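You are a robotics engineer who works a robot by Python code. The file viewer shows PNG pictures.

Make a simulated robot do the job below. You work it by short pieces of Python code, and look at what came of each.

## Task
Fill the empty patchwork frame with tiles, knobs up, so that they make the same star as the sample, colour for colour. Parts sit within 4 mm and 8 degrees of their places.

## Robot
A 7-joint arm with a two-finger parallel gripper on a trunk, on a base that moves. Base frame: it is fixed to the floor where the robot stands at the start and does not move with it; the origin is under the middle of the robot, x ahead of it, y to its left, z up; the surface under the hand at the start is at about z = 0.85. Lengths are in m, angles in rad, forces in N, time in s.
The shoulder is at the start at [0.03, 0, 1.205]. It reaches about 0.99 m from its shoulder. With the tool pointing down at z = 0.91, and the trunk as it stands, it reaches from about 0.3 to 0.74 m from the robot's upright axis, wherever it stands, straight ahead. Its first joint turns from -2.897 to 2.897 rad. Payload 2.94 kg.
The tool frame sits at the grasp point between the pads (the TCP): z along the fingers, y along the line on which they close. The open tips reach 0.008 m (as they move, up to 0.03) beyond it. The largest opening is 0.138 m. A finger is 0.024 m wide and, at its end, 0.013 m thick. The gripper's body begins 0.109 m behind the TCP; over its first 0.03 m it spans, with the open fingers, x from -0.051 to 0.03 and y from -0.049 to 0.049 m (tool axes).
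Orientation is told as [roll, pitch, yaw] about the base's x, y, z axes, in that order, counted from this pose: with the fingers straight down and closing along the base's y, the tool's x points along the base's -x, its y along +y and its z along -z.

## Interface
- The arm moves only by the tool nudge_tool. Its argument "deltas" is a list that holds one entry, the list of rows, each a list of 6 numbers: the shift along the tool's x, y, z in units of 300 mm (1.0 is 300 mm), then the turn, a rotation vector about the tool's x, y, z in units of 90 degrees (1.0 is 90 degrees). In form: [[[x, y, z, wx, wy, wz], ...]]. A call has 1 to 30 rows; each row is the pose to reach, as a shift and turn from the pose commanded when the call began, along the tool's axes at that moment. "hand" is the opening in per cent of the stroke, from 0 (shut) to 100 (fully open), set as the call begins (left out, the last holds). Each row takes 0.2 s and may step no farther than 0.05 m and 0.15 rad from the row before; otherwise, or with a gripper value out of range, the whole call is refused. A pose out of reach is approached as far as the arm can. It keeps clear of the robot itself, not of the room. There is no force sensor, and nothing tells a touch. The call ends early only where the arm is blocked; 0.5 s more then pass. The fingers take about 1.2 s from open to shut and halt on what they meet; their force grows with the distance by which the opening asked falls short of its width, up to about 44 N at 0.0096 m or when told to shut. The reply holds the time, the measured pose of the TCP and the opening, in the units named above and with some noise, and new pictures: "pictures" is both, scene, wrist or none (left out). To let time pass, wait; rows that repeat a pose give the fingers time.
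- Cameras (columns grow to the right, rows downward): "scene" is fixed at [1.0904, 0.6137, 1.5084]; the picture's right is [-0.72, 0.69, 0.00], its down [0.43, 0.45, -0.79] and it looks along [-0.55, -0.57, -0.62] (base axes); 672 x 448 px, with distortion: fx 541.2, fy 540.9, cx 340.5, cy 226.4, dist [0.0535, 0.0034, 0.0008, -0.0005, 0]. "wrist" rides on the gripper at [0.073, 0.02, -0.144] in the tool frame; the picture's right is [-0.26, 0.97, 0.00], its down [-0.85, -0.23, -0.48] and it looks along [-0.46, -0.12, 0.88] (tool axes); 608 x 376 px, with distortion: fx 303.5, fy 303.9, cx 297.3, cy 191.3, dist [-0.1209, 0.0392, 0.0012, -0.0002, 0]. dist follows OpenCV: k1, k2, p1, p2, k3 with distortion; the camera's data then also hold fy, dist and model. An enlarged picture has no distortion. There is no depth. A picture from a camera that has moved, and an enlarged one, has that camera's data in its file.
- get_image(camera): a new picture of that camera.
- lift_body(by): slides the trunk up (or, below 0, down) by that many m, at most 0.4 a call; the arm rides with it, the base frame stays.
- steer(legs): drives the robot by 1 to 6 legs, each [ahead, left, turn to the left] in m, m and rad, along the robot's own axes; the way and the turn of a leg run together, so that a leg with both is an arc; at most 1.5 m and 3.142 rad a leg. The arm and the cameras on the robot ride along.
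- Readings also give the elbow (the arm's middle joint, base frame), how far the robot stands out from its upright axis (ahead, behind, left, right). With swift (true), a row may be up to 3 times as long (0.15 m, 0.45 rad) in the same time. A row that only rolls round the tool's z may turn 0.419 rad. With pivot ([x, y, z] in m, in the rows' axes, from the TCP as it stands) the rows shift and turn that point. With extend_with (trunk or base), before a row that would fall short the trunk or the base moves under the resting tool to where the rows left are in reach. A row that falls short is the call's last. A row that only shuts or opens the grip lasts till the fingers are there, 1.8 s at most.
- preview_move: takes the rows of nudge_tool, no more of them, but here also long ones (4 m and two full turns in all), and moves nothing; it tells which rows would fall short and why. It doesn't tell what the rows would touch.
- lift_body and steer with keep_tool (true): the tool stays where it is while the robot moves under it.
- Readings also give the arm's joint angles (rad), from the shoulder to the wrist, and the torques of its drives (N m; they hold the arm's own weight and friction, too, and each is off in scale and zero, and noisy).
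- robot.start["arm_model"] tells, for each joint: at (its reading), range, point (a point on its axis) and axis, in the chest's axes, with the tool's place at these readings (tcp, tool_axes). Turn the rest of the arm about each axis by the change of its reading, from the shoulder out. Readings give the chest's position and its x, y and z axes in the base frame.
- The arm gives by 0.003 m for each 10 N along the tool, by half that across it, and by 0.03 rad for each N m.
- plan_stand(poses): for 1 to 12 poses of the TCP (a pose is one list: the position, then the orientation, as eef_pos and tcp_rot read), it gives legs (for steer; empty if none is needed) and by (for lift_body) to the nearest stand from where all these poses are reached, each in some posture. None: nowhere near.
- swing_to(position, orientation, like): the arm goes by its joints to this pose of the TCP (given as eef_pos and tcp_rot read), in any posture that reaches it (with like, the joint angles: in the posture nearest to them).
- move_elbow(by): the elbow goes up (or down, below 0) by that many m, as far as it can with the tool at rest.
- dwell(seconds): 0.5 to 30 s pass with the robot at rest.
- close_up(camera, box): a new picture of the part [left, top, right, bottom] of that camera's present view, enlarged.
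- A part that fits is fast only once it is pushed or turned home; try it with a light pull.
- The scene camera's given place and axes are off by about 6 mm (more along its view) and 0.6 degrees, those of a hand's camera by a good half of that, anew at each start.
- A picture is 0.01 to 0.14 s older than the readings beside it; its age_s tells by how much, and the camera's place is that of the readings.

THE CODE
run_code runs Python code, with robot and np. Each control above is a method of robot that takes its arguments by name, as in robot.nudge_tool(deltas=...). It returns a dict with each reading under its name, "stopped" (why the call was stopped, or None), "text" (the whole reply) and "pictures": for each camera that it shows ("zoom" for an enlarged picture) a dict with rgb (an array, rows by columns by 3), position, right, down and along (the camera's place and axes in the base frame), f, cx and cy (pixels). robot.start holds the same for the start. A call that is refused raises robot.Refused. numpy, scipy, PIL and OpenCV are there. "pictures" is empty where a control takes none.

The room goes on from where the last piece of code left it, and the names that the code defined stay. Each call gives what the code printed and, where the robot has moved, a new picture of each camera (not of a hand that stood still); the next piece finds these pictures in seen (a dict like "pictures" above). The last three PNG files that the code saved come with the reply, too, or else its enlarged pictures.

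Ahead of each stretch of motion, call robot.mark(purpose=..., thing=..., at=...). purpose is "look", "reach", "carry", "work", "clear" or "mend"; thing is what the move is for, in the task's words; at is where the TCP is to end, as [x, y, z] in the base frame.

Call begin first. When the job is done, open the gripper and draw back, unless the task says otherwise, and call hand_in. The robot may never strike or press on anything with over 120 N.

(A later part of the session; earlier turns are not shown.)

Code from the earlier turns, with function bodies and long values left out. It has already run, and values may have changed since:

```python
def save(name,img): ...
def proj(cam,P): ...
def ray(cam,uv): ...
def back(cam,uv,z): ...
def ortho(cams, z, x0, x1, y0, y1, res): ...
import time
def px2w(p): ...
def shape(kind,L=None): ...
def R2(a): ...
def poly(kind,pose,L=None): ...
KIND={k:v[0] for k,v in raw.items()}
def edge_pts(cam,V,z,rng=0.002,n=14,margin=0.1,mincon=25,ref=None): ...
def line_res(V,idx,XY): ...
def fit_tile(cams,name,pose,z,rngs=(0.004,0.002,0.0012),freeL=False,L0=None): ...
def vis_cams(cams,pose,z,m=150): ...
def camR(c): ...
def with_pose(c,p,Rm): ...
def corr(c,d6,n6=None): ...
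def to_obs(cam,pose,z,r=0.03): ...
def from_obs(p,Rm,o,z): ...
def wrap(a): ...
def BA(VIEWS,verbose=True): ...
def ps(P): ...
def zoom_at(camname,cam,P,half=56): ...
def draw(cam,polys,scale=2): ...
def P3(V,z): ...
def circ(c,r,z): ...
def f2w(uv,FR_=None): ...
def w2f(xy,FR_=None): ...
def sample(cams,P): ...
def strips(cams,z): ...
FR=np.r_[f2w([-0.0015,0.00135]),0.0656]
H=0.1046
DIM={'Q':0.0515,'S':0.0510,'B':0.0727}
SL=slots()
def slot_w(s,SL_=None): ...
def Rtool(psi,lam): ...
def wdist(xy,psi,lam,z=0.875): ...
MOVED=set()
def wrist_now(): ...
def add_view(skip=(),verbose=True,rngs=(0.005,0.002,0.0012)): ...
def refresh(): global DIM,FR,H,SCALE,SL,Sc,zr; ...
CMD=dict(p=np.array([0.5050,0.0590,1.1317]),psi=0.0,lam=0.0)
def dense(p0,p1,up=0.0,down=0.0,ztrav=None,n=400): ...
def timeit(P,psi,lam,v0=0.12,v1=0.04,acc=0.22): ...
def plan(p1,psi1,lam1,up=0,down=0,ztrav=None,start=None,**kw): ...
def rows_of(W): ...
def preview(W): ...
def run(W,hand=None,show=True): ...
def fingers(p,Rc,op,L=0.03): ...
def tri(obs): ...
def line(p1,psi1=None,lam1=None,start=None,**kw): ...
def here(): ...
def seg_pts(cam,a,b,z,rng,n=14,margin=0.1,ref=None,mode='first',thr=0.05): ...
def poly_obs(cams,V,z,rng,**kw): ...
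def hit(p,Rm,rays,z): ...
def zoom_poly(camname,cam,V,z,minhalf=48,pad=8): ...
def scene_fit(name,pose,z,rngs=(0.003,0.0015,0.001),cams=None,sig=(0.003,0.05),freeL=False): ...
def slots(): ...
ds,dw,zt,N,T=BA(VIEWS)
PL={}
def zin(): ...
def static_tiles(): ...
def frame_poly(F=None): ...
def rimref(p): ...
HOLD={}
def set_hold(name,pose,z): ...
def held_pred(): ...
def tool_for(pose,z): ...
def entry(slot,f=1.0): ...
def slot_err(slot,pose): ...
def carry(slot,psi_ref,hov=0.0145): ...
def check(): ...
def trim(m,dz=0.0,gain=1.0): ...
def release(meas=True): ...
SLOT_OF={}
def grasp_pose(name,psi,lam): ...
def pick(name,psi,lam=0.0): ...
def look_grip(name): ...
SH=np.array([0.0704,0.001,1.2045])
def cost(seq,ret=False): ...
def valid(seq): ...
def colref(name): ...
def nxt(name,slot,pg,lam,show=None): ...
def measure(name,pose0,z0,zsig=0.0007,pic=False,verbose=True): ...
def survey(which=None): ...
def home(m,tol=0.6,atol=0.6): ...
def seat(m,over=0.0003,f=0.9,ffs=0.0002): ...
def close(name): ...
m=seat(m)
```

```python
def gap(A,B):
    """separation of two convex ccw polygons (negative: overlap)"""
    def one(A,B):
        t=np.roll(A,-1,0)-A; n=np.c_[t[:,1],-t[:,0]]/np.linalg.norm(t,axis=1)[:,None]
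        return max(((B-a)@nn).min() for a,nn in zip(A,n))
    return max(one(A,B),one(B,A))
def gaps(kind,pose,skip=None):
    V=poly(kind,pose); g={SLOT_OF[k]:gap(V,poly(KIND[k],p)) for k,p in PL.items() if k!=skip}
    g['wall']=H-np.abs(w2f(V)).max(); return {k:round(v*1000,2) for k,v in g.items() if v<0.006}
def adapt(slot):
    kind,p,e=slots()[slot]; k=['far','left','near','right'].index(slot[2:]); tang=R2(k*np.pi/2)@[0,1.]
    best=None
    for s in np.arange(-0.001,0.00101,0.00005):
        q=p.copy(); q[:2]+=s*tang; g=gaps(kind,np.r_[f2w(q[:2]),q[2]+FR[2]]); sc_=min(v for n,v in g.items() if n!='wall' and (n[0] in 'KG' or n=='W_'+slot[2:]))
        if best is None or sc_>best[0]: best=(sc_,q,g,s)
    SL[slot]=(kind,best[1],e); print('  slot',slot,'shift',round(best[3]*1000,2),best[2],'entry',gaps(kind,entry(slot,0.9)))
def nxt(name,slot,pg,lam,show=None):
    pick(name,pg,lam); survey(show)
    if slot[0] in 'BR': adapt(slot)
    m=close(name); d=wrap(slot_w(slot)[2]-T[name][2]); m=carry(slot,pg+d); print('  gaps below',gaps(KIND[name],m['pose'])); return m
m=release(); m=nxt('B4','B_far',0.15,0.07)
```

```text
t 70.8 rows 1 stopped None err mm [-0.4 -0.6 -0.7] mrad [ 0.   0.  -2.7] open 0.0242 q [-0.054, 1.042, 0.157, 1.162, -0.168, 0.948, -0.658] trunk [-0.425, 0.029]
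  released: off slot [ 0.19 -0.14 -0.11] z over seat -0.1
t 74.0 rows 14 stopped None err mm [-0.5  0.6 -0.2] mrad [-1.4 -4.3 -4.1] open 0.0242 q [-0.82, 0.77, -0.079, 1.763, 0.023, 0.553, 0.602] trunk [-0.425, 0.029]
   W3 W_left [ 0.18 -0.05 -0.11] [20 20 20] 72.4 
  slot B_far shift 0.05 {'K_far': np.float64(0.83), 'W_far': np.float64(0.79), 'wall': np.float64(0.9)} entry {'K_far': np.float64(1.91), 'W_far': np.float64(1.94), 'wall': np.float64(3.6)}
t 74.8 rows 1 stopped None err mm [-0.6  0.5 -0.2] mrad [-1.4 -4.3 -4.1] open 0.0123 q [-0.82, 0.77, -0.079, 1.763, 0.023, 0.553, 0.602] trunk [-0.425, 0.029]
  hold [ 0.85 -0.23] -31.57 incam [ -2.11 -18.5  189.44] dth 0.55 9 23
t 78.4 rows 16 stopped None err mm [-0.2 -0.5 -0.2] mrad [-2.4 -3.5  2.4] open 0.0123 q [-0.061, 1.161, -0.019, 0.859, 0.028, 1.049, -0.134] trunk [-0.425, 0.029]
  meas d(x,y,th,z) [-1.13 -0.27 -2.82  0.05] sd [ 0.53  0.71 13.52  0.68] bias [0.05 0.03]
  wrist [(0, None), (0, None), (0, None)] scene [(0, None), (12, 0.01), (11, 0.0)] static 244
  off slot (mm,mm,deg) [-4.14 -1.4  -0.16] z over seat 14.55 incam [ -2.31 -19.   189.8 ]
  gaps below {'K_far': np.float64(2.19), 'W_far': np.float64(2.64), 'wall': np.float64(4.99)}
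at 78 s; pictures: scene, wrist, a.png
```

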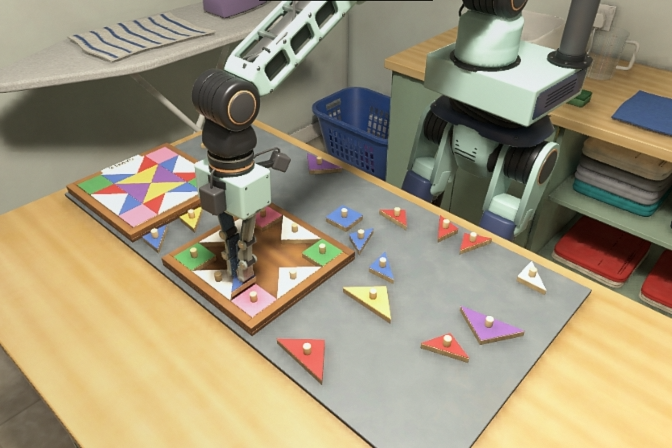

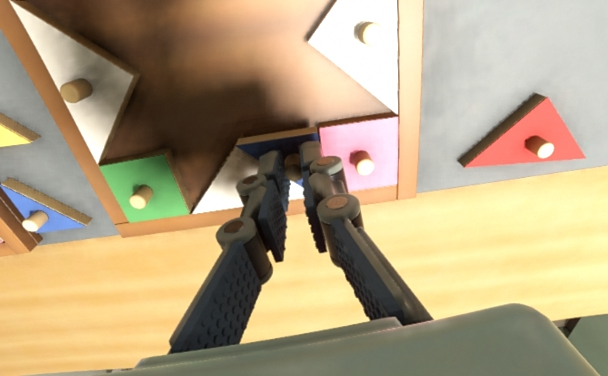

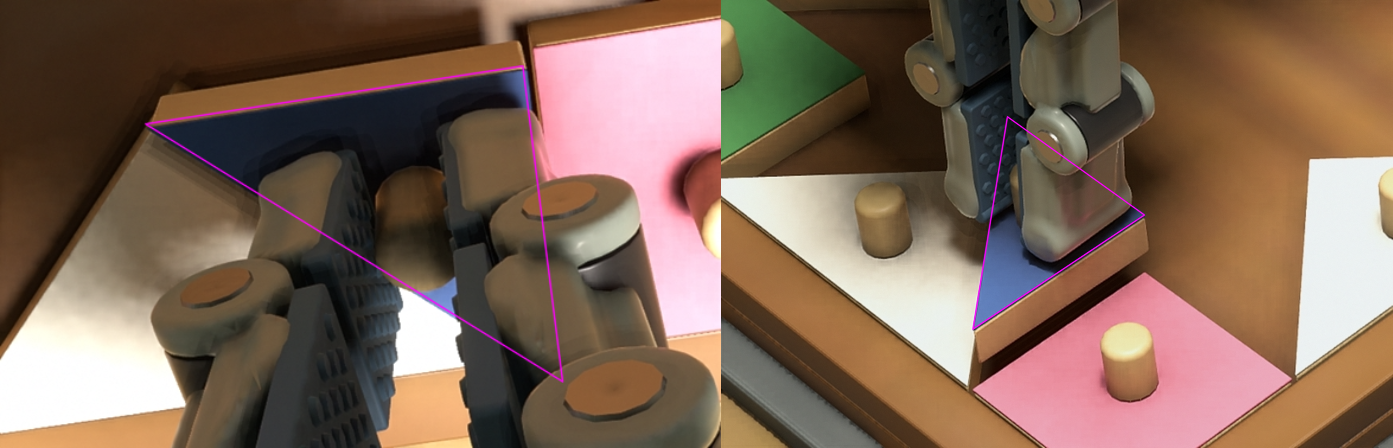

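```python
def colref(name):
    c=name[1] if name[0]=='x' else name[0]
    def f(p):
        r,g,b=np.array(p)+2.0
        if c=='R': return r>1.55*g and r>1.55*b and g<1.5*b
        if c=='B': return b>1.2*r and b>1.05*g and b>20
        if c=='G': return g>1.2*r and g>1.2*b
        if c=='Y': return r>1.4*b and g>1.35*b and g>0.66*r and (g>150 or g>2.2*b)
        if c=='P': return b>1.12*g and r>1.12*g
        if c=='K': return r>1.07*g and b>0.95*g and r>1.02*b and r>60
        if c=='W': return min(p)>45 and max(p)<1.42*min(p) and p[0]>0.9*p[2]
    return f
print(m['hw']['rgb'][[100,100,80],[200,300,400]])
m=check(); print(gaps('S',m['pose']))
```

```text
[[21 31 45]
 [22 28 38]
 [20 20 26]]
  meas d(x,y,th,z) [-0.68 -0.15  2.6   0.11] sd [0.18 0.27 4.8  0.35] bias [ 0.06 -0.11]
  wrist [(24, -0.01), (5, 0.05), (0, None)] scene [(1, -0.35), (13, -0.01), (11, -0.0)] static 244
  off slot (mm,mm,deg) [-3.69 -1.31  0.15] z over seat 14.61 incam [ -2.16 -18.61 189.98]
{'K_far': np.float64(2.07), 'W_far': np.float64(2.58), 'wall': np.float64(4.63)}
at 78 s; pictures: a.png
```

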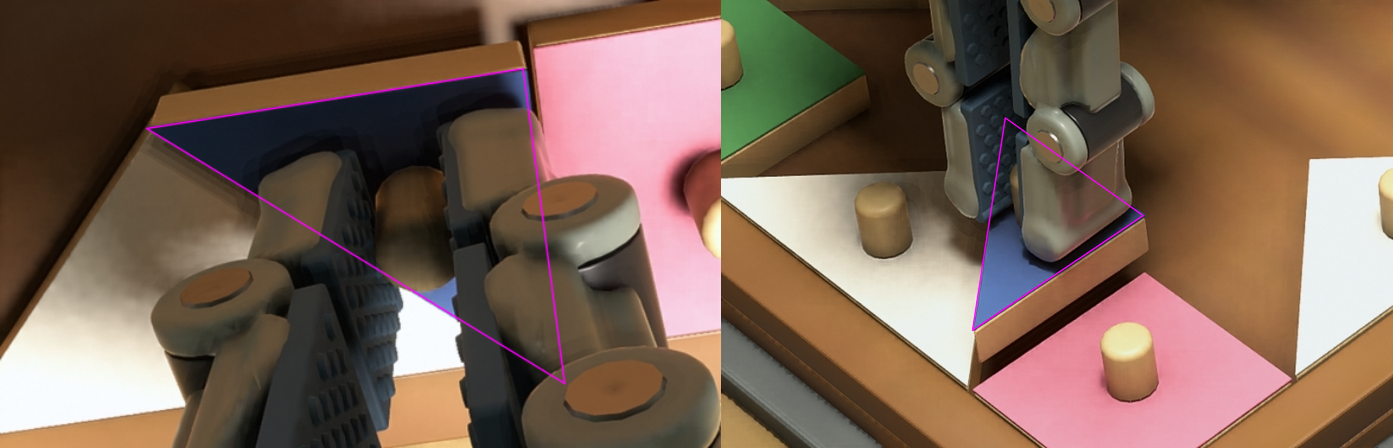

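```python
def home(m,tol=0.65,atol=0.7):
    e=slot_err(HOLD['slot'],m['pose']); dz=(m['z']-zin())*1000
    return np.abs(e[:2]).max()<tol and abs(e[2])<atol and -0.8<dz<1.1 and m['nw']+m['ns']>40
m=seat(m); print(gaps('S',m['pose']),home(m))
```

```text
t 79.5 rows 4 stopped None err mm [ 0.9 -0.3 -0.3] mrad [-2.4 -3.5  5. ] open 0.0123 q [-0.063, 1.201, -0.019, 0.82, 0.028, 1.047, -0.131] trunk [-0.425, 0.029]
  meas d(x,y,th,z) [-0.04  0.25 -0.42  0.  ] sd [0.2  0.29 4.84 0.42] bias [0.07 0.03]
  wrist [(24, 0.0), (6, 0.03), (0, None)] scene [(0, None), (14, 0.01), (11, 0.01)] static 221
  off slot (mm,mm,deg) [ 0.18  0.25 -0.02] z over seat 0.3 incam [ -2.26 -18.5  189.71]
{'K_far': np.float64(0.57), 'W_far': np.float64(0.83), 'wall': np.float64(0.71)} True
at 80 s; pictures: scene, wrist, a.png
```

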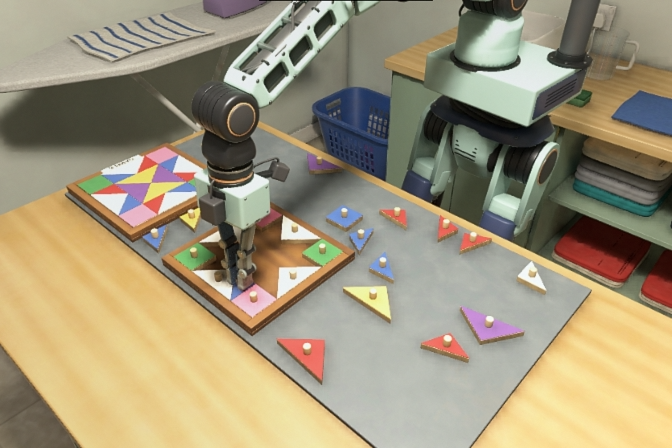

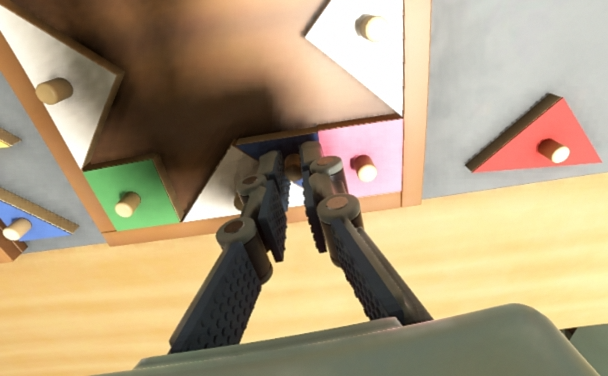

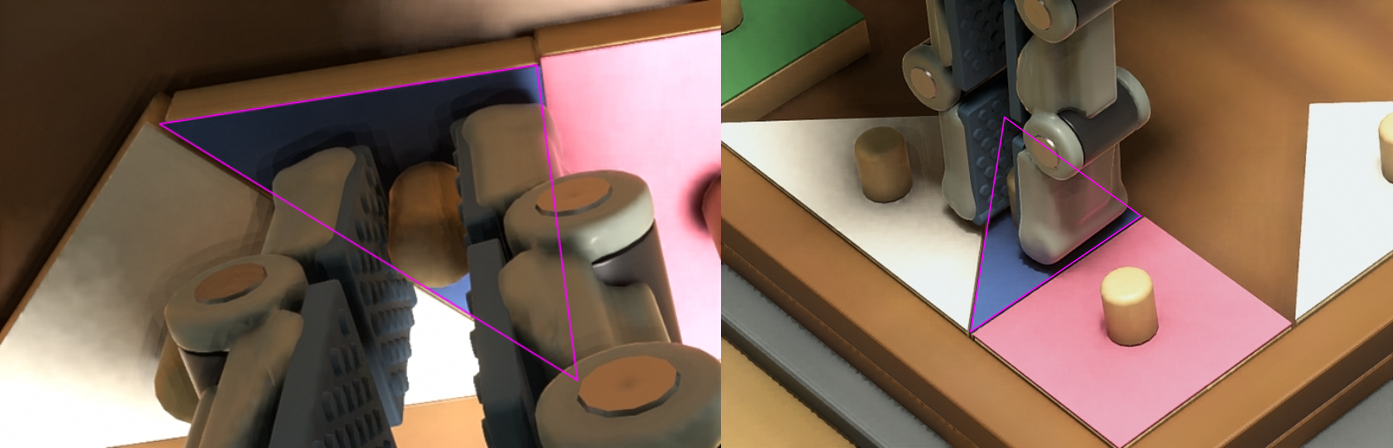

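```python
m=release(); m=nxt('B1','B_right',-0.2,0.0)
```

```text
t 80.3 rows 1 stopped None err mm [ 0.9 -0.3 -0.5] mrad [2.8 1.5 2.4] open 0.0227 q [-0.059, 1.208, -0.016, 0.808, 0.031, 1.059, -0.136] trunk [-0.425, 0.029]
  released: off slot [-0.02  0.66 -0.42] z over seat -0.05
t 83.1 rows 12 stopped None err mm [ 0.2 -0.9 -0.7] mrad [-0.4  3.1 -2. ] open 0.0227 q [-0.393, 0.794, -0.093, 1.712, 0.113, 0.642, 0.438] trunk [-0.425, 0.029]
   K1 K_far [-0.27  0.54 -0.06] [20 20 20 20] 51.1 
   B4 B_far [ 0.1   0.66 -0.27] [20 20 20] 50.3 
  slot B_right shift -0.05 {'G_right': np.float64(0.94), 'W_right': np.float64(0.9), 'wall': np.float64(0.9)} entry {'G_right': np.float64(2.02), 'W_right': np.float64(2.04), 'wall': np.float64(3.6)}
t 83.9 rows 1 stopped None err mm [-0.8 -0.3  1. ] mrad [-0.8  1.2 -2. ] open 0.0121 q [-0.393, 0.792, -0.093, 1.712, 0.113, 0.642, 0.438] trunk [-0.425, 0.029]
  hold [-0.67 -1.28] -30.8 incam [ -1.69 -17.36 190.19] dth -0.11 33 37
t 87.6 rows 16 stopped None err mm [-0.1 -0.  -0.5] mrad [-5.3 -3.6 -1.7] open 0.0121 q [0.192, 1.154, 0.23, 0.897, -0.239, 1.108, -1.264] trunk [-0.425, 0.029]
  meas d(x,y,th,z) [-1.03  1.3   2.37 -1.48] sd [0.12 0.12 3.81 0.11] bias [0.11 0.11]
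  wrist [(7, 0.05), (18, 0.04), (8, 0.03)] scene [(23, 0.02), (6, -0.07), (14, 0.13)] static 285
  off slot (mm,mm,deg) [-2.14  4.36  0.14] z over seat 13.02 incam [ -1.75 -17.41 190.25]
  gaps below {'G_right': np.float64(3.07), 'W_right': np.float64(2.39), 'wall': np.float64(5.3)}
at 88 s; pictures: scene, wrist, a.png
```

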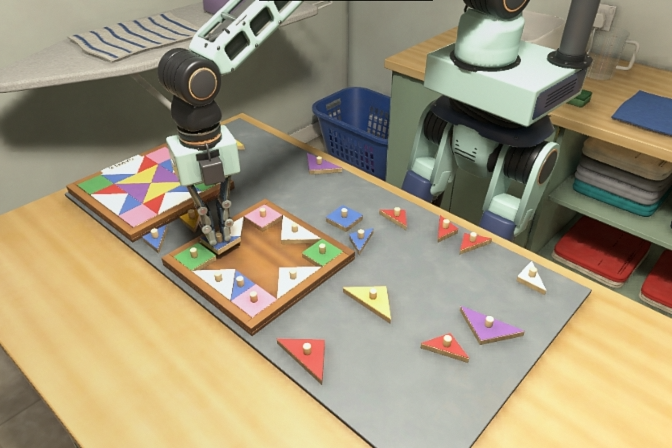

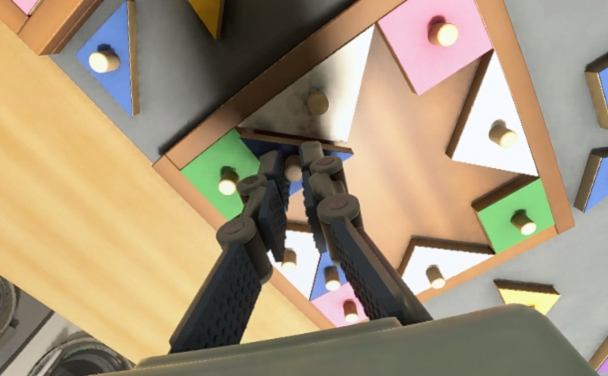

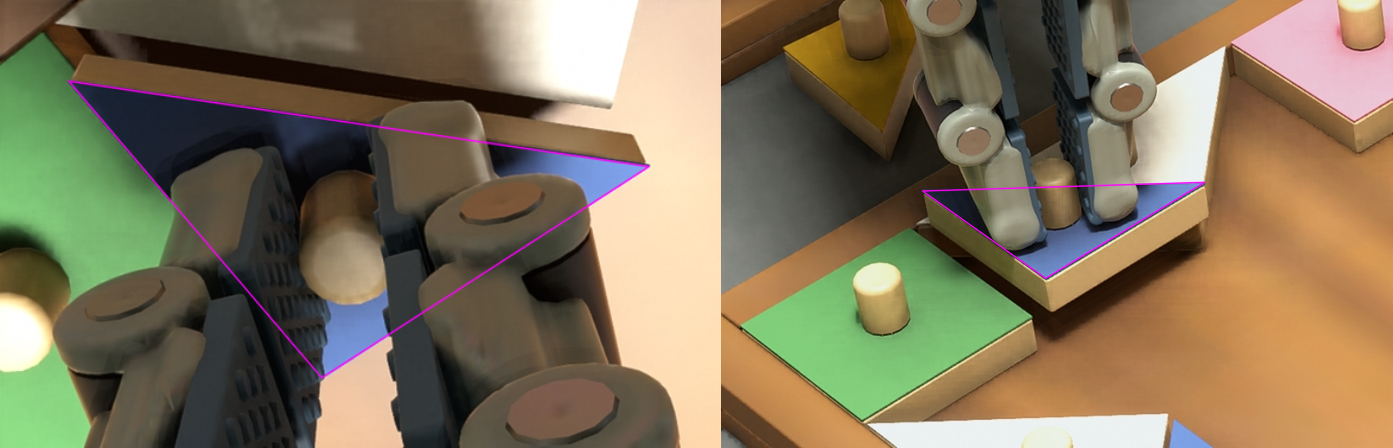

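```python
m=seat(m); print(gaps('S',m['pose']),home(m))
if home(m):
    m=release(); m=nxt('R3','R_near',1.2,0.0)
```

```text
t 88.6 rows 4 stopped None err mm [-0.7  0.4  0.3] mrad [0.  0.  2.6] open 0.0121 q [0.195, 1.19, 0.23, 0.859, -0.237, 1.115, -1.276] trunk [-0.425, 0.029]
  meas d(x,y,th,z) [-0.62  0.4   3.2   1.23] sd [0.11 0.11 3.44 0.11] bias [0.06 0.03]
  wrist [(7, 0.0), (17, -0.05), (8, 0.05)] scene [(24, -0.0), (8, 0.03), (12, 0.01)] static 262
  off slot (mm,mm,deg) [-0.39  0.41  0.18] z over seat 1.53 incam [ -1.7  -17.32 189.98]
{'G_right': np.float64(1.3), 'W_right': np.float64(0.79), 'wall': np.float64(1.36)} False
at 89 s; pictures: scene, wrist, a.png
```

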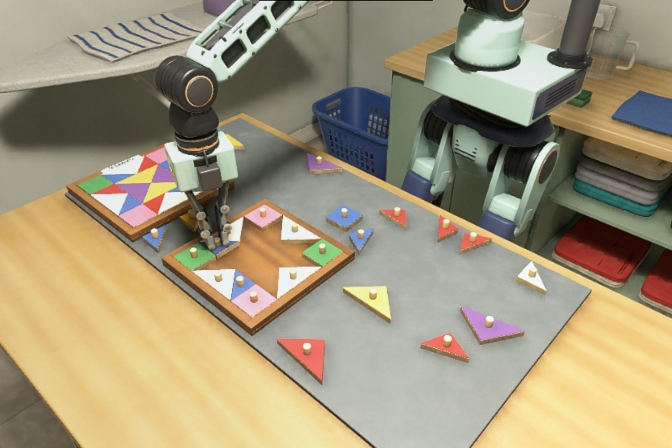

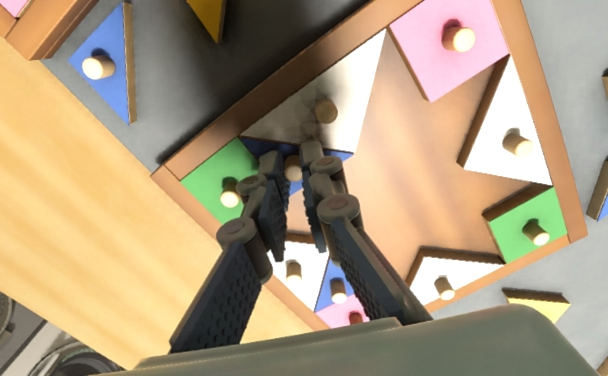

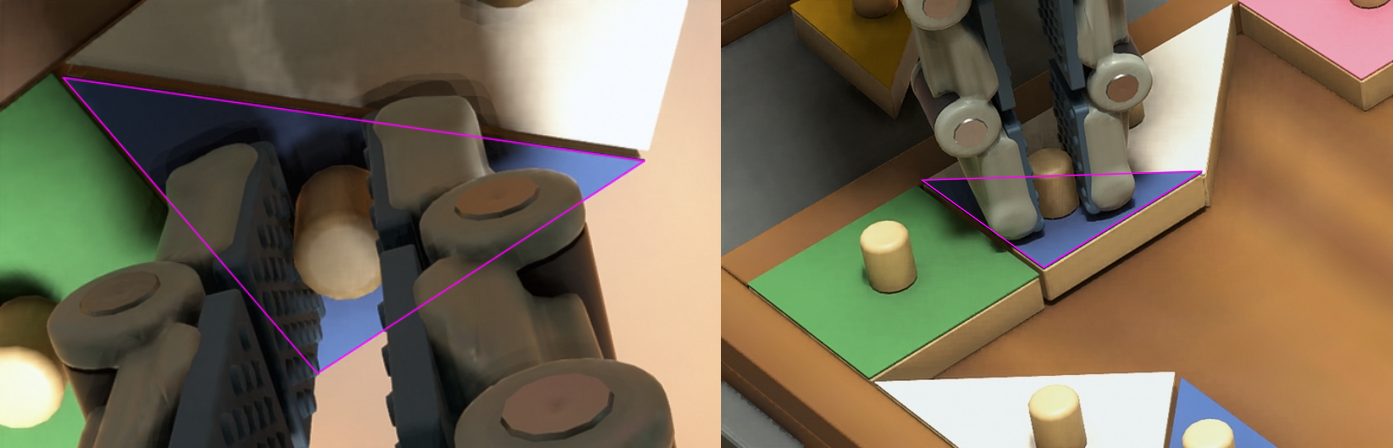

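```python
def seat(m,over=0.0003,f=0.9,ffs=0.0003):
    name=HOLD['name']; slot=HOLD['slot']; zp=held_pred()[1]; set_hold(name,m['pose'],zp+0.3*(m['z']-zp))
    rad=CMD['p'][:2]-SH[:2]; r_=np.linalg.norm(rad); ff=np.r_[rad/r_*np.interp(r_,[0.56,0.64],[0,ffs]),0]
    e=np.linalg.norm(m['pose'][:2]-entry(slot,f)[:2])
    p1,psi=tool_for(entry(slot,f),zin()+(0.013 if e>0.001 else 0.0115)); p2,_=tool_for(entry(slot,f),zin()+(0.007 if e>0.001 else 0.005)); p3,_=tool_for(entry(slot,f*0.6),zin()+over+0.001)
    p4,_=tool_for(slot_w(slot),zin()+over); l=CMD['lam']
    run([(p1+ff/2,psi,l),(p2+ff,psi,l),(p3+ff,psi,l),(p4+ff,psi,l)]); time.sleep(0.5)
    return check()
m=trim(m,dz=-0.0011,gain=0.7); print(gaps('S',m['pose']),home(m))
if home(m):
    m=release(); m=nxt('R3','R_near',1.2,0.0)
```

```text
t 89.1 rows 1 stopped None err mm [-0.4 -0.7  0.4] mrad [0.  0.  5.8] open 0.0121 q [0.195, 1.194, 0.23, 0.853, -0.237, 1.117, -1.276] trunk [-0.425, 0.029]
  meas d(x,y,th,z) [ 0.27 -0.46  3.41  0.06] sd [0.11 0.11 3.66 0.12] bias [0.01 0.11]
  wrist [(7, -0.08), (16, -0.01), (8, 0.1)] scene [(22, 0.03), (5, -0.03), (14, 0.0)] static 260
  off slot (mm,mm,deg) [ 0.12 -0.35  0.2 ] z over seat 0.48 incam [ -1.56 -17.28 189.82]
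{'G_right': np.float64(0.78), 'W_right': np.float64(0.61), 'wall': np.float64(0.61)} True
t 89.9 rows 1 stopped None err mm [-0.5 -0.7  0.5] mrad [0.  0.  5.8] open 0.0238 q [0.195, 1.194, 0.23, 0.853, -0.237, 1.117, -1.276] trunk [-0.425, 0.029]
  released: off slot [ 0.14 -0.31  0.4 ] z over seat 0.08
t 93.5 rows 16 stopped None err mm [ 0.8 -0.6 -0.4] mrad [-2.8  1.1  2. ] open 0.0238 q [-0.349, 0.567, 0.166, 2.241, -0.265, 0.354, -0.461] trunk [-0.425, 0.029]
   B1 B_right [-0.11 -0.65  0.29] [20 13 20] 51.6 
  slot R_near shift -0.1 {'G_left': np.float64(0.59), 'W_near': np.float64(0.59), 'wall': np.float64(0.9)} entry {'G_left': np.float64(1.67), 'W_near': np.float64(1.75), 'wall': np.float64(3.6)}
t 94.3 rows 1 stopped None err mm [ 1.1 -1.1 -0.4] mrad [-2.8  1.1  2. ] open 0.0121 q [-0.347, 0.567, 0.166, 2.241, -0.267, 0.354, -0.461] trunk [-0.425, 0.029]
  hold [-0.41  0.49] -30.8 incam [ -1.63 -17.41 189.2 ] dth 0.37 23 29
t 97.8 rows 15 stopped None err mm [-1.  -1.4  0.8] mrad [-4.9 -6.4  1.4] open 0.0121 q [-0.14, 0.84, -0.124, 1.527, 0.126, 0.778, 0.098] trunk [-0.425, 0.029]
  meas d(x,y,th,z) [ -0.02  -0.71 -10.64  -0.23] sd [0.13 0.2  5.2  0.15] bias [0.09 0.15]
  wrist [(10, 0.14), (9, 0.03), (4, 0.02)] scene [(8, 0.05), (9, 0.04), (16, 0.11)] static 230
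  off slot (mm,mm,deg) [ 2.94 -1.9  -0.61] z over seat 14.27 incam [ -1.86 -17.18 189.73]
  gaps below {'G_left': np.float64(2.38), 'W_near': np.float64(1.62), 'wall': np.float64(4.02)}
at 98 s; pictures: scene, wrist, a.png
```

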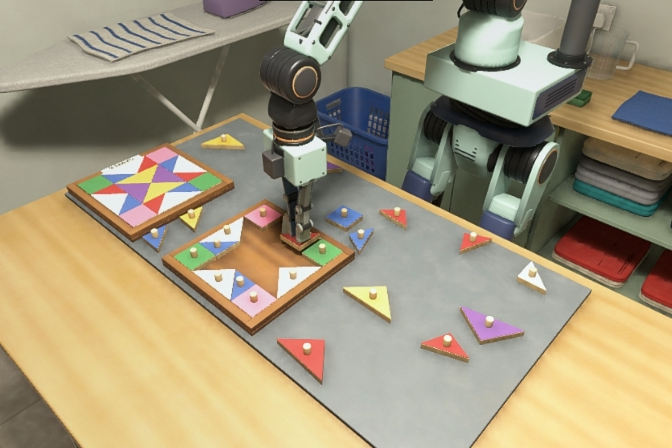

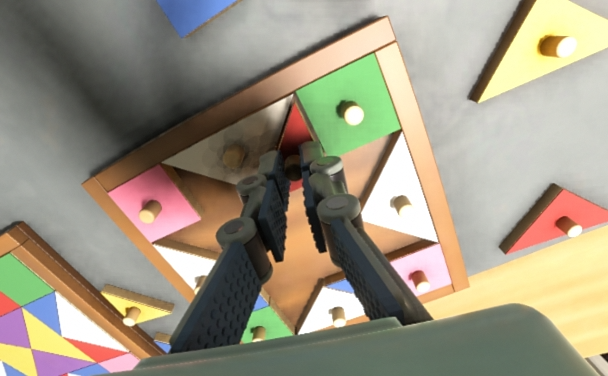

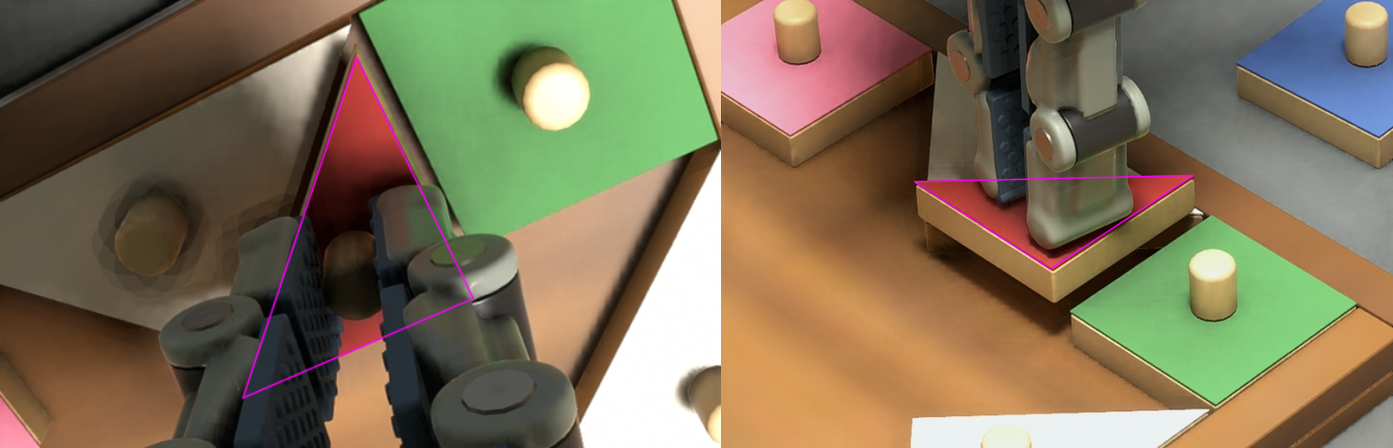

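```python
def survey(which=None):
    for k in (PL if which is None else which):
        f=scene_fit(k,PL[k],zin(),rngs=(0.0015,0.001),sig=(0.001,0.02),freeL=True)
        if f is None: print('  ',k,'hidden'); continue
        dL=f['L']-DIM[KIND[k]]; ok=(f['cnt']>=8).all() and -0.0006<dL<(0.0012 if k[0] in 'WY' else 0.0007)
        mv=np.abs(f['pose']-PL[k])*[1000,1000,57.3]
        if (not ok) or mv.max()>0.15 or which is not None or k==list(PL)[-1]: print('  ',k,SLOT_OF[k],np.round(slot_err(SLOT_OF[k],f['pose']),2),f['cnt'],round(f['L']*1000,1),'' if ok else '(partial)')
        if ok: PL[k]=f['pose']
m=seat(m); print(gaps('S',m['pose']),home(m))
if home(m):
    m=release(); m=nxt('B2','B_left',0.1,0.0)
```

```text
t 98.9 rows 4 stopped None err mm [ 1.5  0.6 -2.1] mrad [ 1.  -0.1 -2.2] open 0.0121 q [-0.134, 0.864, -0.115, 1.531, 0.129, 0.756, 0.087] trunk [-0.425, 0.029]
  meas d(x,y,th,z) [-0.    0.6   8.04  0.02] sd [0.13 0.19 5.28 0.18] bias [0.01 0.08]
  wrist [(9, 0.05), (8, -0.08), (5, -0.14)] scene [(12, -0.01), (5, -0.08), (24, 0.02)] static 217
  off slot (mm,mm,deg) [0.04 0.6  0.46] z over seat 0.32 incam [ -1.71 -17.13 188.73]
{'G_left': np.float64(-0.14), 'W_near': np.float64(0.77), 'wall': np.float64(0.81)} True
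t 99.4 rows 1 stopped None err mm [ 1.5  0.8 -2. ] mrad [ 1.  -0.1 -2.2] open 0.0241 q [-0.134, 0.864, -0.115, 1.531, 0.129, 0.756, 0.087] trunk [-0.425, 0.029]
  released: off slot [-0.04  0.62  0.16] z over seat 0.1
t 101.6 rows 9 stopped None err mm [ 1.1  0.6 -0.9] mrad [-4.  -0.4  3. ] open 0.0241 q [-0.236, 0.712, -0.061, 1.89, 0.068, 0.543, 0.028] trunk [-0.425, 0.029]
   G1 G_left [-0.39  0.48  0.08] [20 20 20 20] 51.1 
   B1 B_right [-0.11 -0.65  0.29] [20 13 20] 51.6 (partial)
   R3 R_near [-0.04  0.64  0.22] [17 15 20] 50.4 
  slot B_left shift -0.05 {'G_left': np.float64(1.11), 'W_left': np.float64(1.13), 'R_near': np.float64(1.1), 'wall': np.float64(0.9)} entry {'G_left': np.float64(2.19), 'W_left': np.float64(2.28), 'R_near': np.float64(2.17), 'wall': np.float64(3.6)}
t 102.3 rows 1 stopped None err mm [ 1.2  0.6 -0.8] mrad [-4.  -0.4  3. ] open 0.012 q [-0.236, 0.712, -0.061, 1.89, 0.068, 0.543, 0.028] trunk [-0.425, 0.029]
  hold [-0.79  0.13] -30.8 incam [ -1.96 -17.71 188.9 ] dth -0.15 27 26
t 105.4 rows 14 stopped None err mm [ 0.3 -0.7 -0.6] mrad [ 1.8 -4.8  2.3] open 0.012 q [-0.3, 0.937, -0.314, 1.368, 0.33, 0.881, 0.901] trunk [-0.425, 0.029]
  meas d(x,y,th,z) [-0.34 -0.24 -2.74  1.04] sd [0.19 0.21 5.33 0.21] bias [0.1  0.06]
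  wrist [(1, 0.37), (9, 0.24), (13, 0.03)] scene [(11, 0.07), (12, -0.04), (15, 0.01)] static 299
  off slot (mm,mm,deg) [ 0.84 -3.22 -0.16] z over seat 15.54 incam [ -1.97 -17.17 188.38]
  gaps below {'G_left': np.float64(1.92), 'W_left': np.float64(2.84), 'R_near': np.float64(1.89), 'wall': np.float64(4.07)}
at 105 s; pictures: scene, wrist, a.png
```

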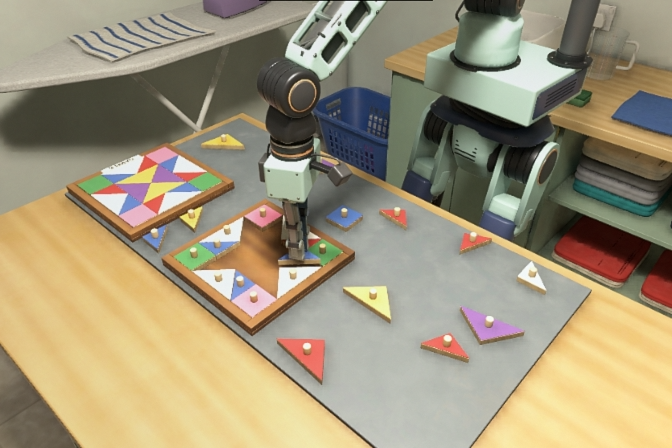

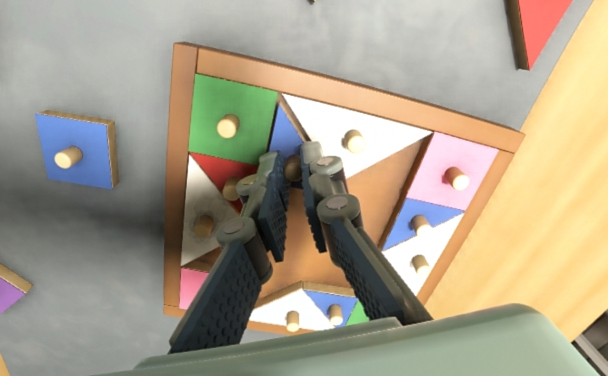

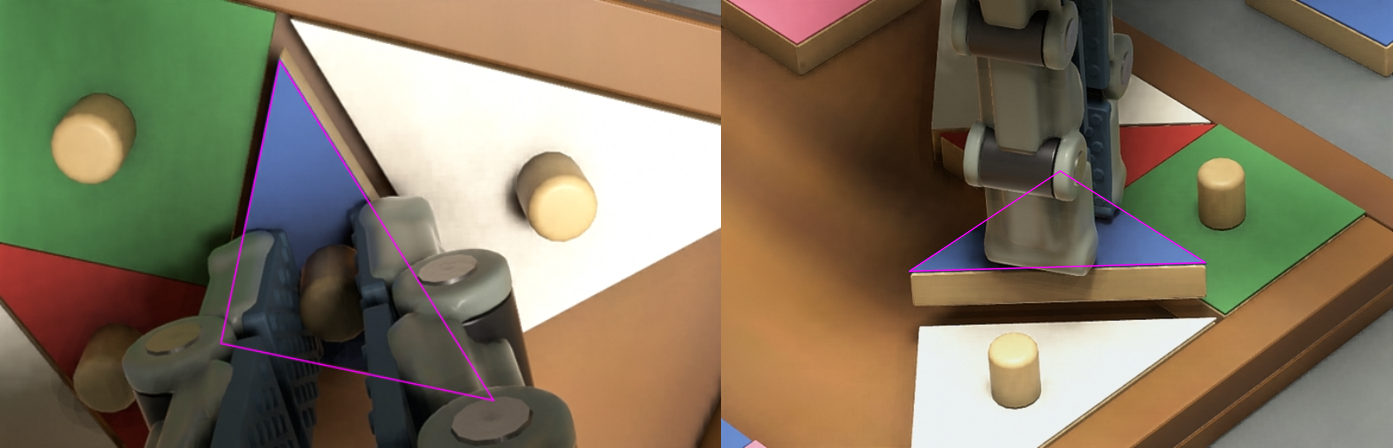

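```python
m=seat(m); print(gaps('S',m['pose']),home(m))
if home(m):
    m=release(); m=nxt('R2','R_left',-0.8,0.0)
```

```text
t 106.5 rows 4 stopped None err mm [ 0.7 -0.6 -0.3] mrad [ 3.5 -7.3  0.6] open 0.012 q [-0.302, 0.958, -0.305, 1.374, 0.335, 0.855, 0.901] trunk [-0.425, 0.029]
  meas d(x,y,th,z) [-0.46 -0.98 -4.21  0.11] sd [0.18 0.19 5.   0.2 ] bias [0.09 0.03]
  wrist [(5, -0.33), (8, 0.06), (13, 0.07)] scene [(11, 0.08), (14, -0.02), (15, -0.04)] static 303
  off slot (mm,mm,deg) [-0.4  -0.95 -0.24] z over seat 0.41 incam [ -2.04 -17.29 189.2 ]
{'G_left': np.float64(0.65), 'W_left': np.float64(2.06), 'R_near': np.float64(0.63), 'wall': np.float64(1.78)} False
at 107 s; pictures: scene, wrist, a.png
```

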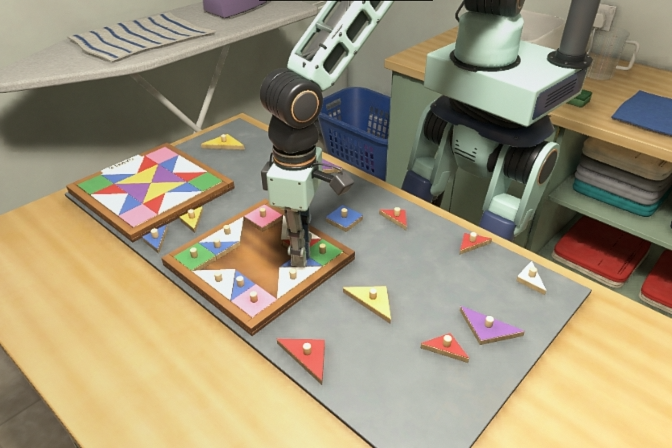

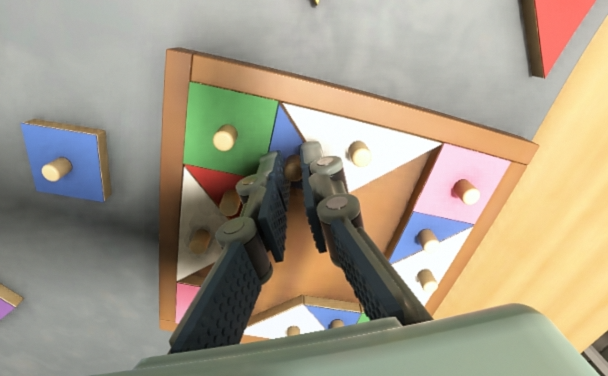

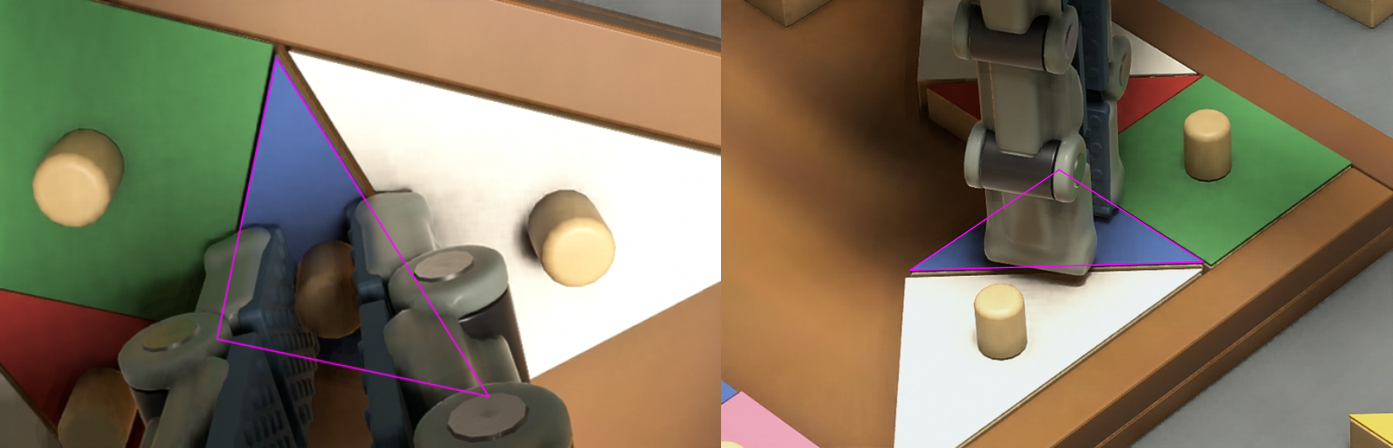

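```python
m=trim(m,dz=-0.0001,gain=0.75); print(gaps('S',m['pose']),home(m))
if home(m):
    m=release(); m=nxt('R2','R_left',-0.8,0.0)
```

```text
t 106.9 rows 1 stopped None err mm [ 0.1 -0.7  0.9] mrad [ 2.4 -5.6 -3.6] open 0.012 q [-0.302, 0.962, -0.305, 1.368, 0.335, 0.857, 0.902] trunk [-0.425, 0.029]
  meas d(x,y,th,z) [ 0.35  0.73 -1.36  0.57] sd [0.18 0.18 5.2  0.2 ] bias [0.01 0.18]
  wrist [(4, 0.03), (9, 0.01), (13, -0.04)] scene [(11, 0.02), (13, 0.04), (13, 0.09)] static 307
  off slot (mm,mm,deg) [ 0.3   0.47 -0.08] z over seat 0.88 incam [ -2.   -17.48 188.32]
{'G_left': np.float64(1.39), 'W_left': np.float64(0.64), 'R_near': np.float64(1.38), 'wall': np.float64(0.4)} True
t 107.5 rows 1 stopped None err mm [ 0.  -0.2 -0.6] mrad [-5.5  1.2 -3.6] open 0.023 q [-0.309, 0.965, -0.311, 1.361, 0.332, 0.867, 0.911] trunk [-0.425, 0.029]
  released: off slot [ 0.56 -0.11  0.86] z over seat -0.05
t 110.5 rows 13 stopped None err mm [ 0.  -0.7  0. ] mrad [-2.2 -3.5 -5. ] open 0.023 q [-0.819, 0.607, -0.222, 2.155, 0.314, 0.407, 1.15] trunk [-0.425, 0.029]
   B1 B_right [-0.11 -0.65  0.29] [20 13 20] 51.6 (partial)
   B2 B_left [ 0.38 -0.03  0.15] [17 20 18] 50.4 
  slot R_left shift 0.25 {'K_far': np.float64(0.67), 'W_left': np.float64(0.67), 'B_far': np.float64(1.38), 'B_left': np.float64(1.96), 'wall': np.float64(0.9)} entry {'K_far': np.float64(1.75), 'W_left': np.float64(1.82), 'B_far': np.float64(2.45), 'B_left': np.float64(3.11), 'wall': np.float64(3.6)}
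t 111.2 rows 1 stopped None err mm [-0.1 -0.7  0.1] mrad [-2.1 -2.1  2. ] open 0.012 q [-0.817, 0.607, -0.22, 2.155, 0.312, 0.407, 1.145] trunk [-0.425, 0.029]
  hold [-0.96 -0.91] -30.8 incam [ -2.4  -18.74 188.82] dth -0.81 26 42
t 114.6 rows 15 stopped None err mm [-0.7  0.7 -0.3] mrad [ 0.4 -0.9 -2. ] open 0.012 q [-0.113, 1.117, -0.019, 0.949, 0.019, 1.075, -0.26] trunk [-0.425, 0.029]
  meas d(x,y,th,z) [-1.99  0.02  1.3  -0.06] sd [0.15 0.21 6.5  0.28] bias [0.05 0.01]
  wrist [(4, -0.02), (7, 0.03), (10, -0.0)] scene [(16, -0.02), (5, -0.02), (0, None)] static 240
  off slot (mm,mm,deg) [-3.18 -2.85  0.07] z over seat 14.44 incam [ -2.25 -18.63 188.58]
  gaps below {'K_far': np.float64(3.83), 'W_left': np.float64(0.4), 'B_far': np.float64(4.53), 'B_left': np.float64(1.77), 'wall': np.float64(3.73)}
at 115 s; pictures: scene, wrist, a.png
```

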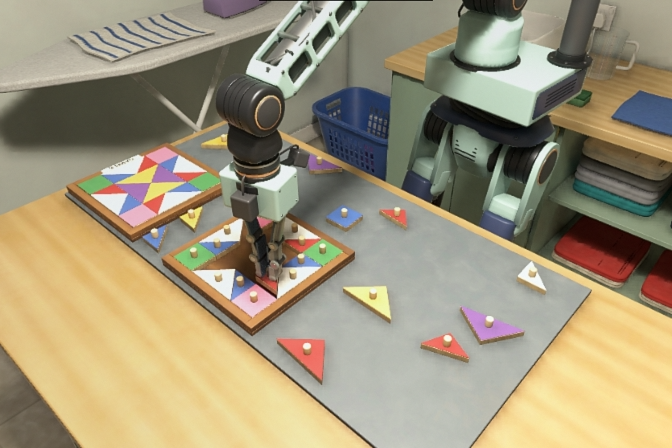

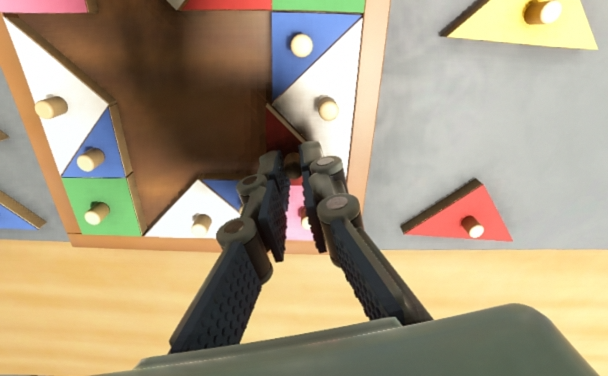

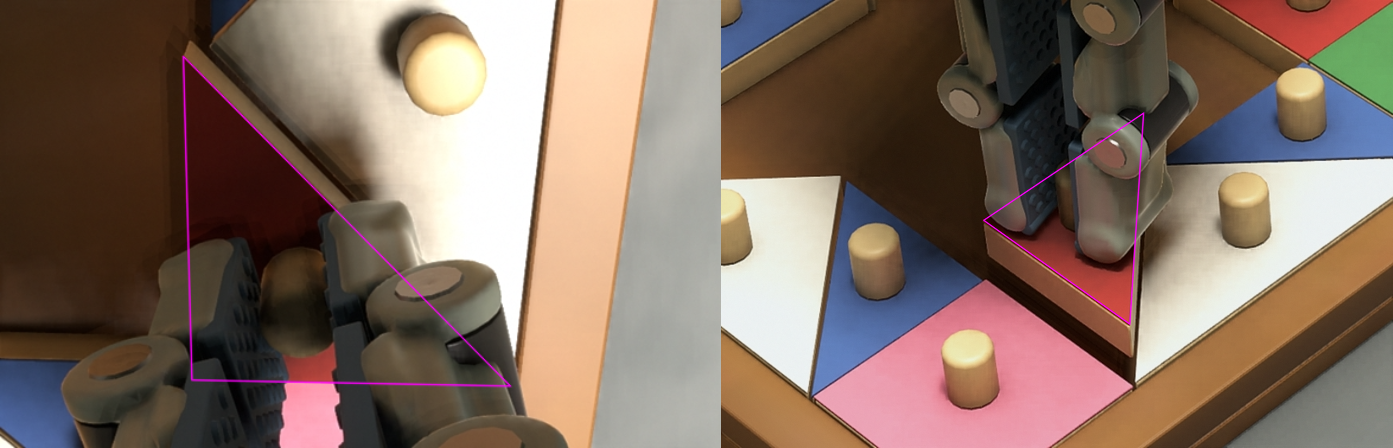

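```python
m=seat(m); print(gaps('S',m['pose']),home(m))
if home(m):
    m=release(); m=nxt('R1','R_far',-0.2,0.09)
```

```text
t 115.7 rows 4 stopped None err mm [ 0.1  0.3 -0.4] mrad [ 0.3 -0.9 -0.7] open 0.012 q [-0.117, 1.154, -0.017, 0.918, 0.017, 1.07, -0.257] trunk [-0.425, 0.029]
  meas d(x,y,th,z) [ 0.3  -0.19  1.11  0.23] sd [0.17 0.25 6.46 0.3 ] bias [ 0.09 -0.01]
  wrist [(3, 0.12), (4, 0.14), (5, 0.07)] scene [(19, -0.01), (5, -0.08), (0, None)] static 229
  off slot (mm,mm,deg) [ 0.59 -0.2   0.06] z over seat 0.53 incam [ -2.27 -18.73 188.87]
{'K_far': np.float64(0.06), 'W_left': np.float64(1.19), 'B_far': np.float64(0.77), 'B_left': np.float64(2.56), 'wall': np.float64(1.08)} False
at 116 s; pictures: scene, wrist, a.png
```

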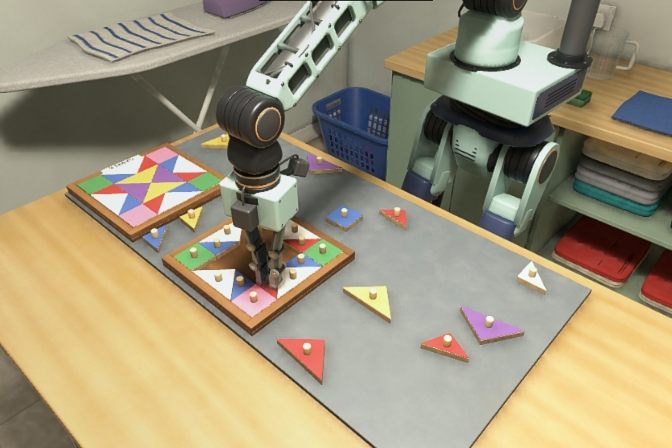

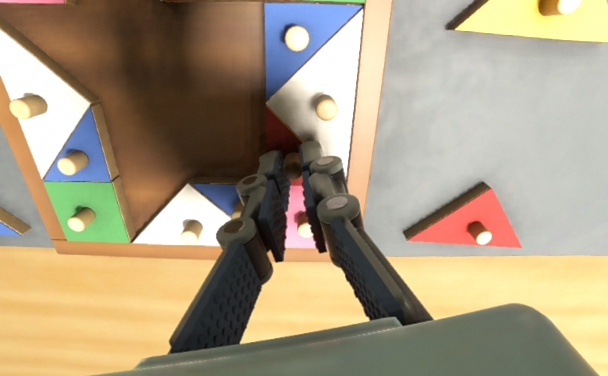

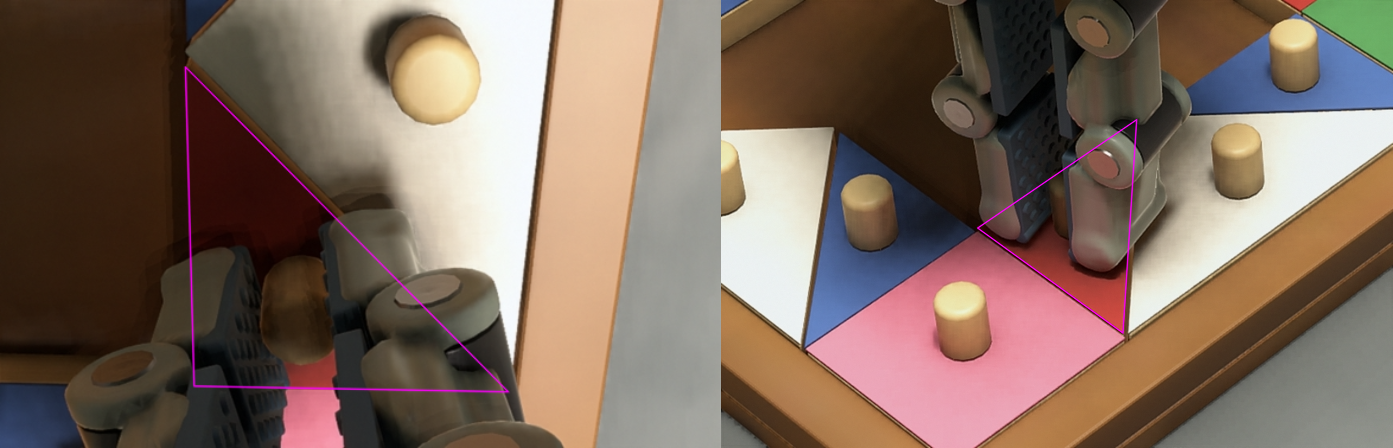

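```python
def home(m,tol=0.65,atol=0.7):
    e=slot_err(HOLD['slot'],m['pose']); dz=(m['z']-zin())*1000
    return np.abs(e[:2]).max()<tol and abs(e[2])<atol and -0.8<dz<1.1 and m['nw']+m['ns']>30
m=release(); m=nxt('R1','R_far',-0.2,0.09)
```

```text
t 116.3 rows 1 stopped None err mm [ 0.1  0.2 -0.4] mrad [ 0.6  1.3 -1.7] open 0.0235 q [-0.117, 1.154, -0.017, 0.918, 0.017, 1.07, -0.257] trunk [-0.425, 0.029]
  released: off slot [ 0.55 -0.19  0.28] z over seat 0.01
t 119.6 rows 13 stopped None err mm [ 1.1 -0.4  0.4] mrad [ 0.4  2.  -1. ] open 0.0235 q [-0.684, 1.054, -0.166, 1.166, 0.103, 0.869, 0.744] trunk [-0.425, 0.029]
   K1 K_far [0.04 0.58 0.1 ] [20 20 20 20] 51.1 
   B1 B_right [-0.11 -0.65  0.29] [20 13 20] 51.6 (partial)
   R2 R_left [ 0.54 -0.17  0.24] [20 20 15] 50.3 
  slot R_far shift 0.35 {'G_right': np.float64(1.01), 'W_far': np.float64(0.99), 'B_far': np.float64(2.79), 'B_right': np.float64(1.87), 'wall': np.float64(0.9)} entry {'G_right': np.float64(2.1), 'W_far': np.float64(2.13), 'B_far': np.float64(3.87), 'B_right': np.float64(2.95), 'wall': np.float64(3.6)}
t 120.1 rows 1 stopped None err mm [ 1.1 -0.4  0.5] mrad [ 0.4  2.  -1. ] open 0.0123 q [-0.684, 1.054, -0.166, 1.166, 0.103, 0.869, 0.745] trunk [-0.425, 0.029]
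  hold [ 1.29 -0.48] -31.76 incam [ -2.08 -18.92 190.17] dth -0.37 29 38
t 123.6 rows 15 stopped None err mm [-0.4 -0.9  0.7] mrad [-0.7 -1.2 -2.2] open 0.0123 q [0.051, 1.161, -0.003, 0.86, 0.031, 1.033, -0.3] trunk [-0.425, 0.029]
  meas d(x,y,th,z) [-0.42 -0.08  1.16 -0.1 ] sd [0.14 0.19 4.33 0.13] bias [0.06 0.1 ]
  wrist [(0, None), (8, -0.02), (16, -0.01)] scene [(10, 0.02), (18, 0.02), (10, 0.01)] static 289
  off slot (mm,mm,deg) [-3.43  1.15  0.07] z over seat 14.4 incam [ -2.08 -18.85 190.35]
  gaps below {'G_right': np.float64(2.21), 'W_far': np.float64(2.64), 'B_far': np.float64(4.38), 'B_right': np.float64(3.0), 'wall': np.float64(4.31)}
at 124 s; pictures: scene, wrist, a.png
```

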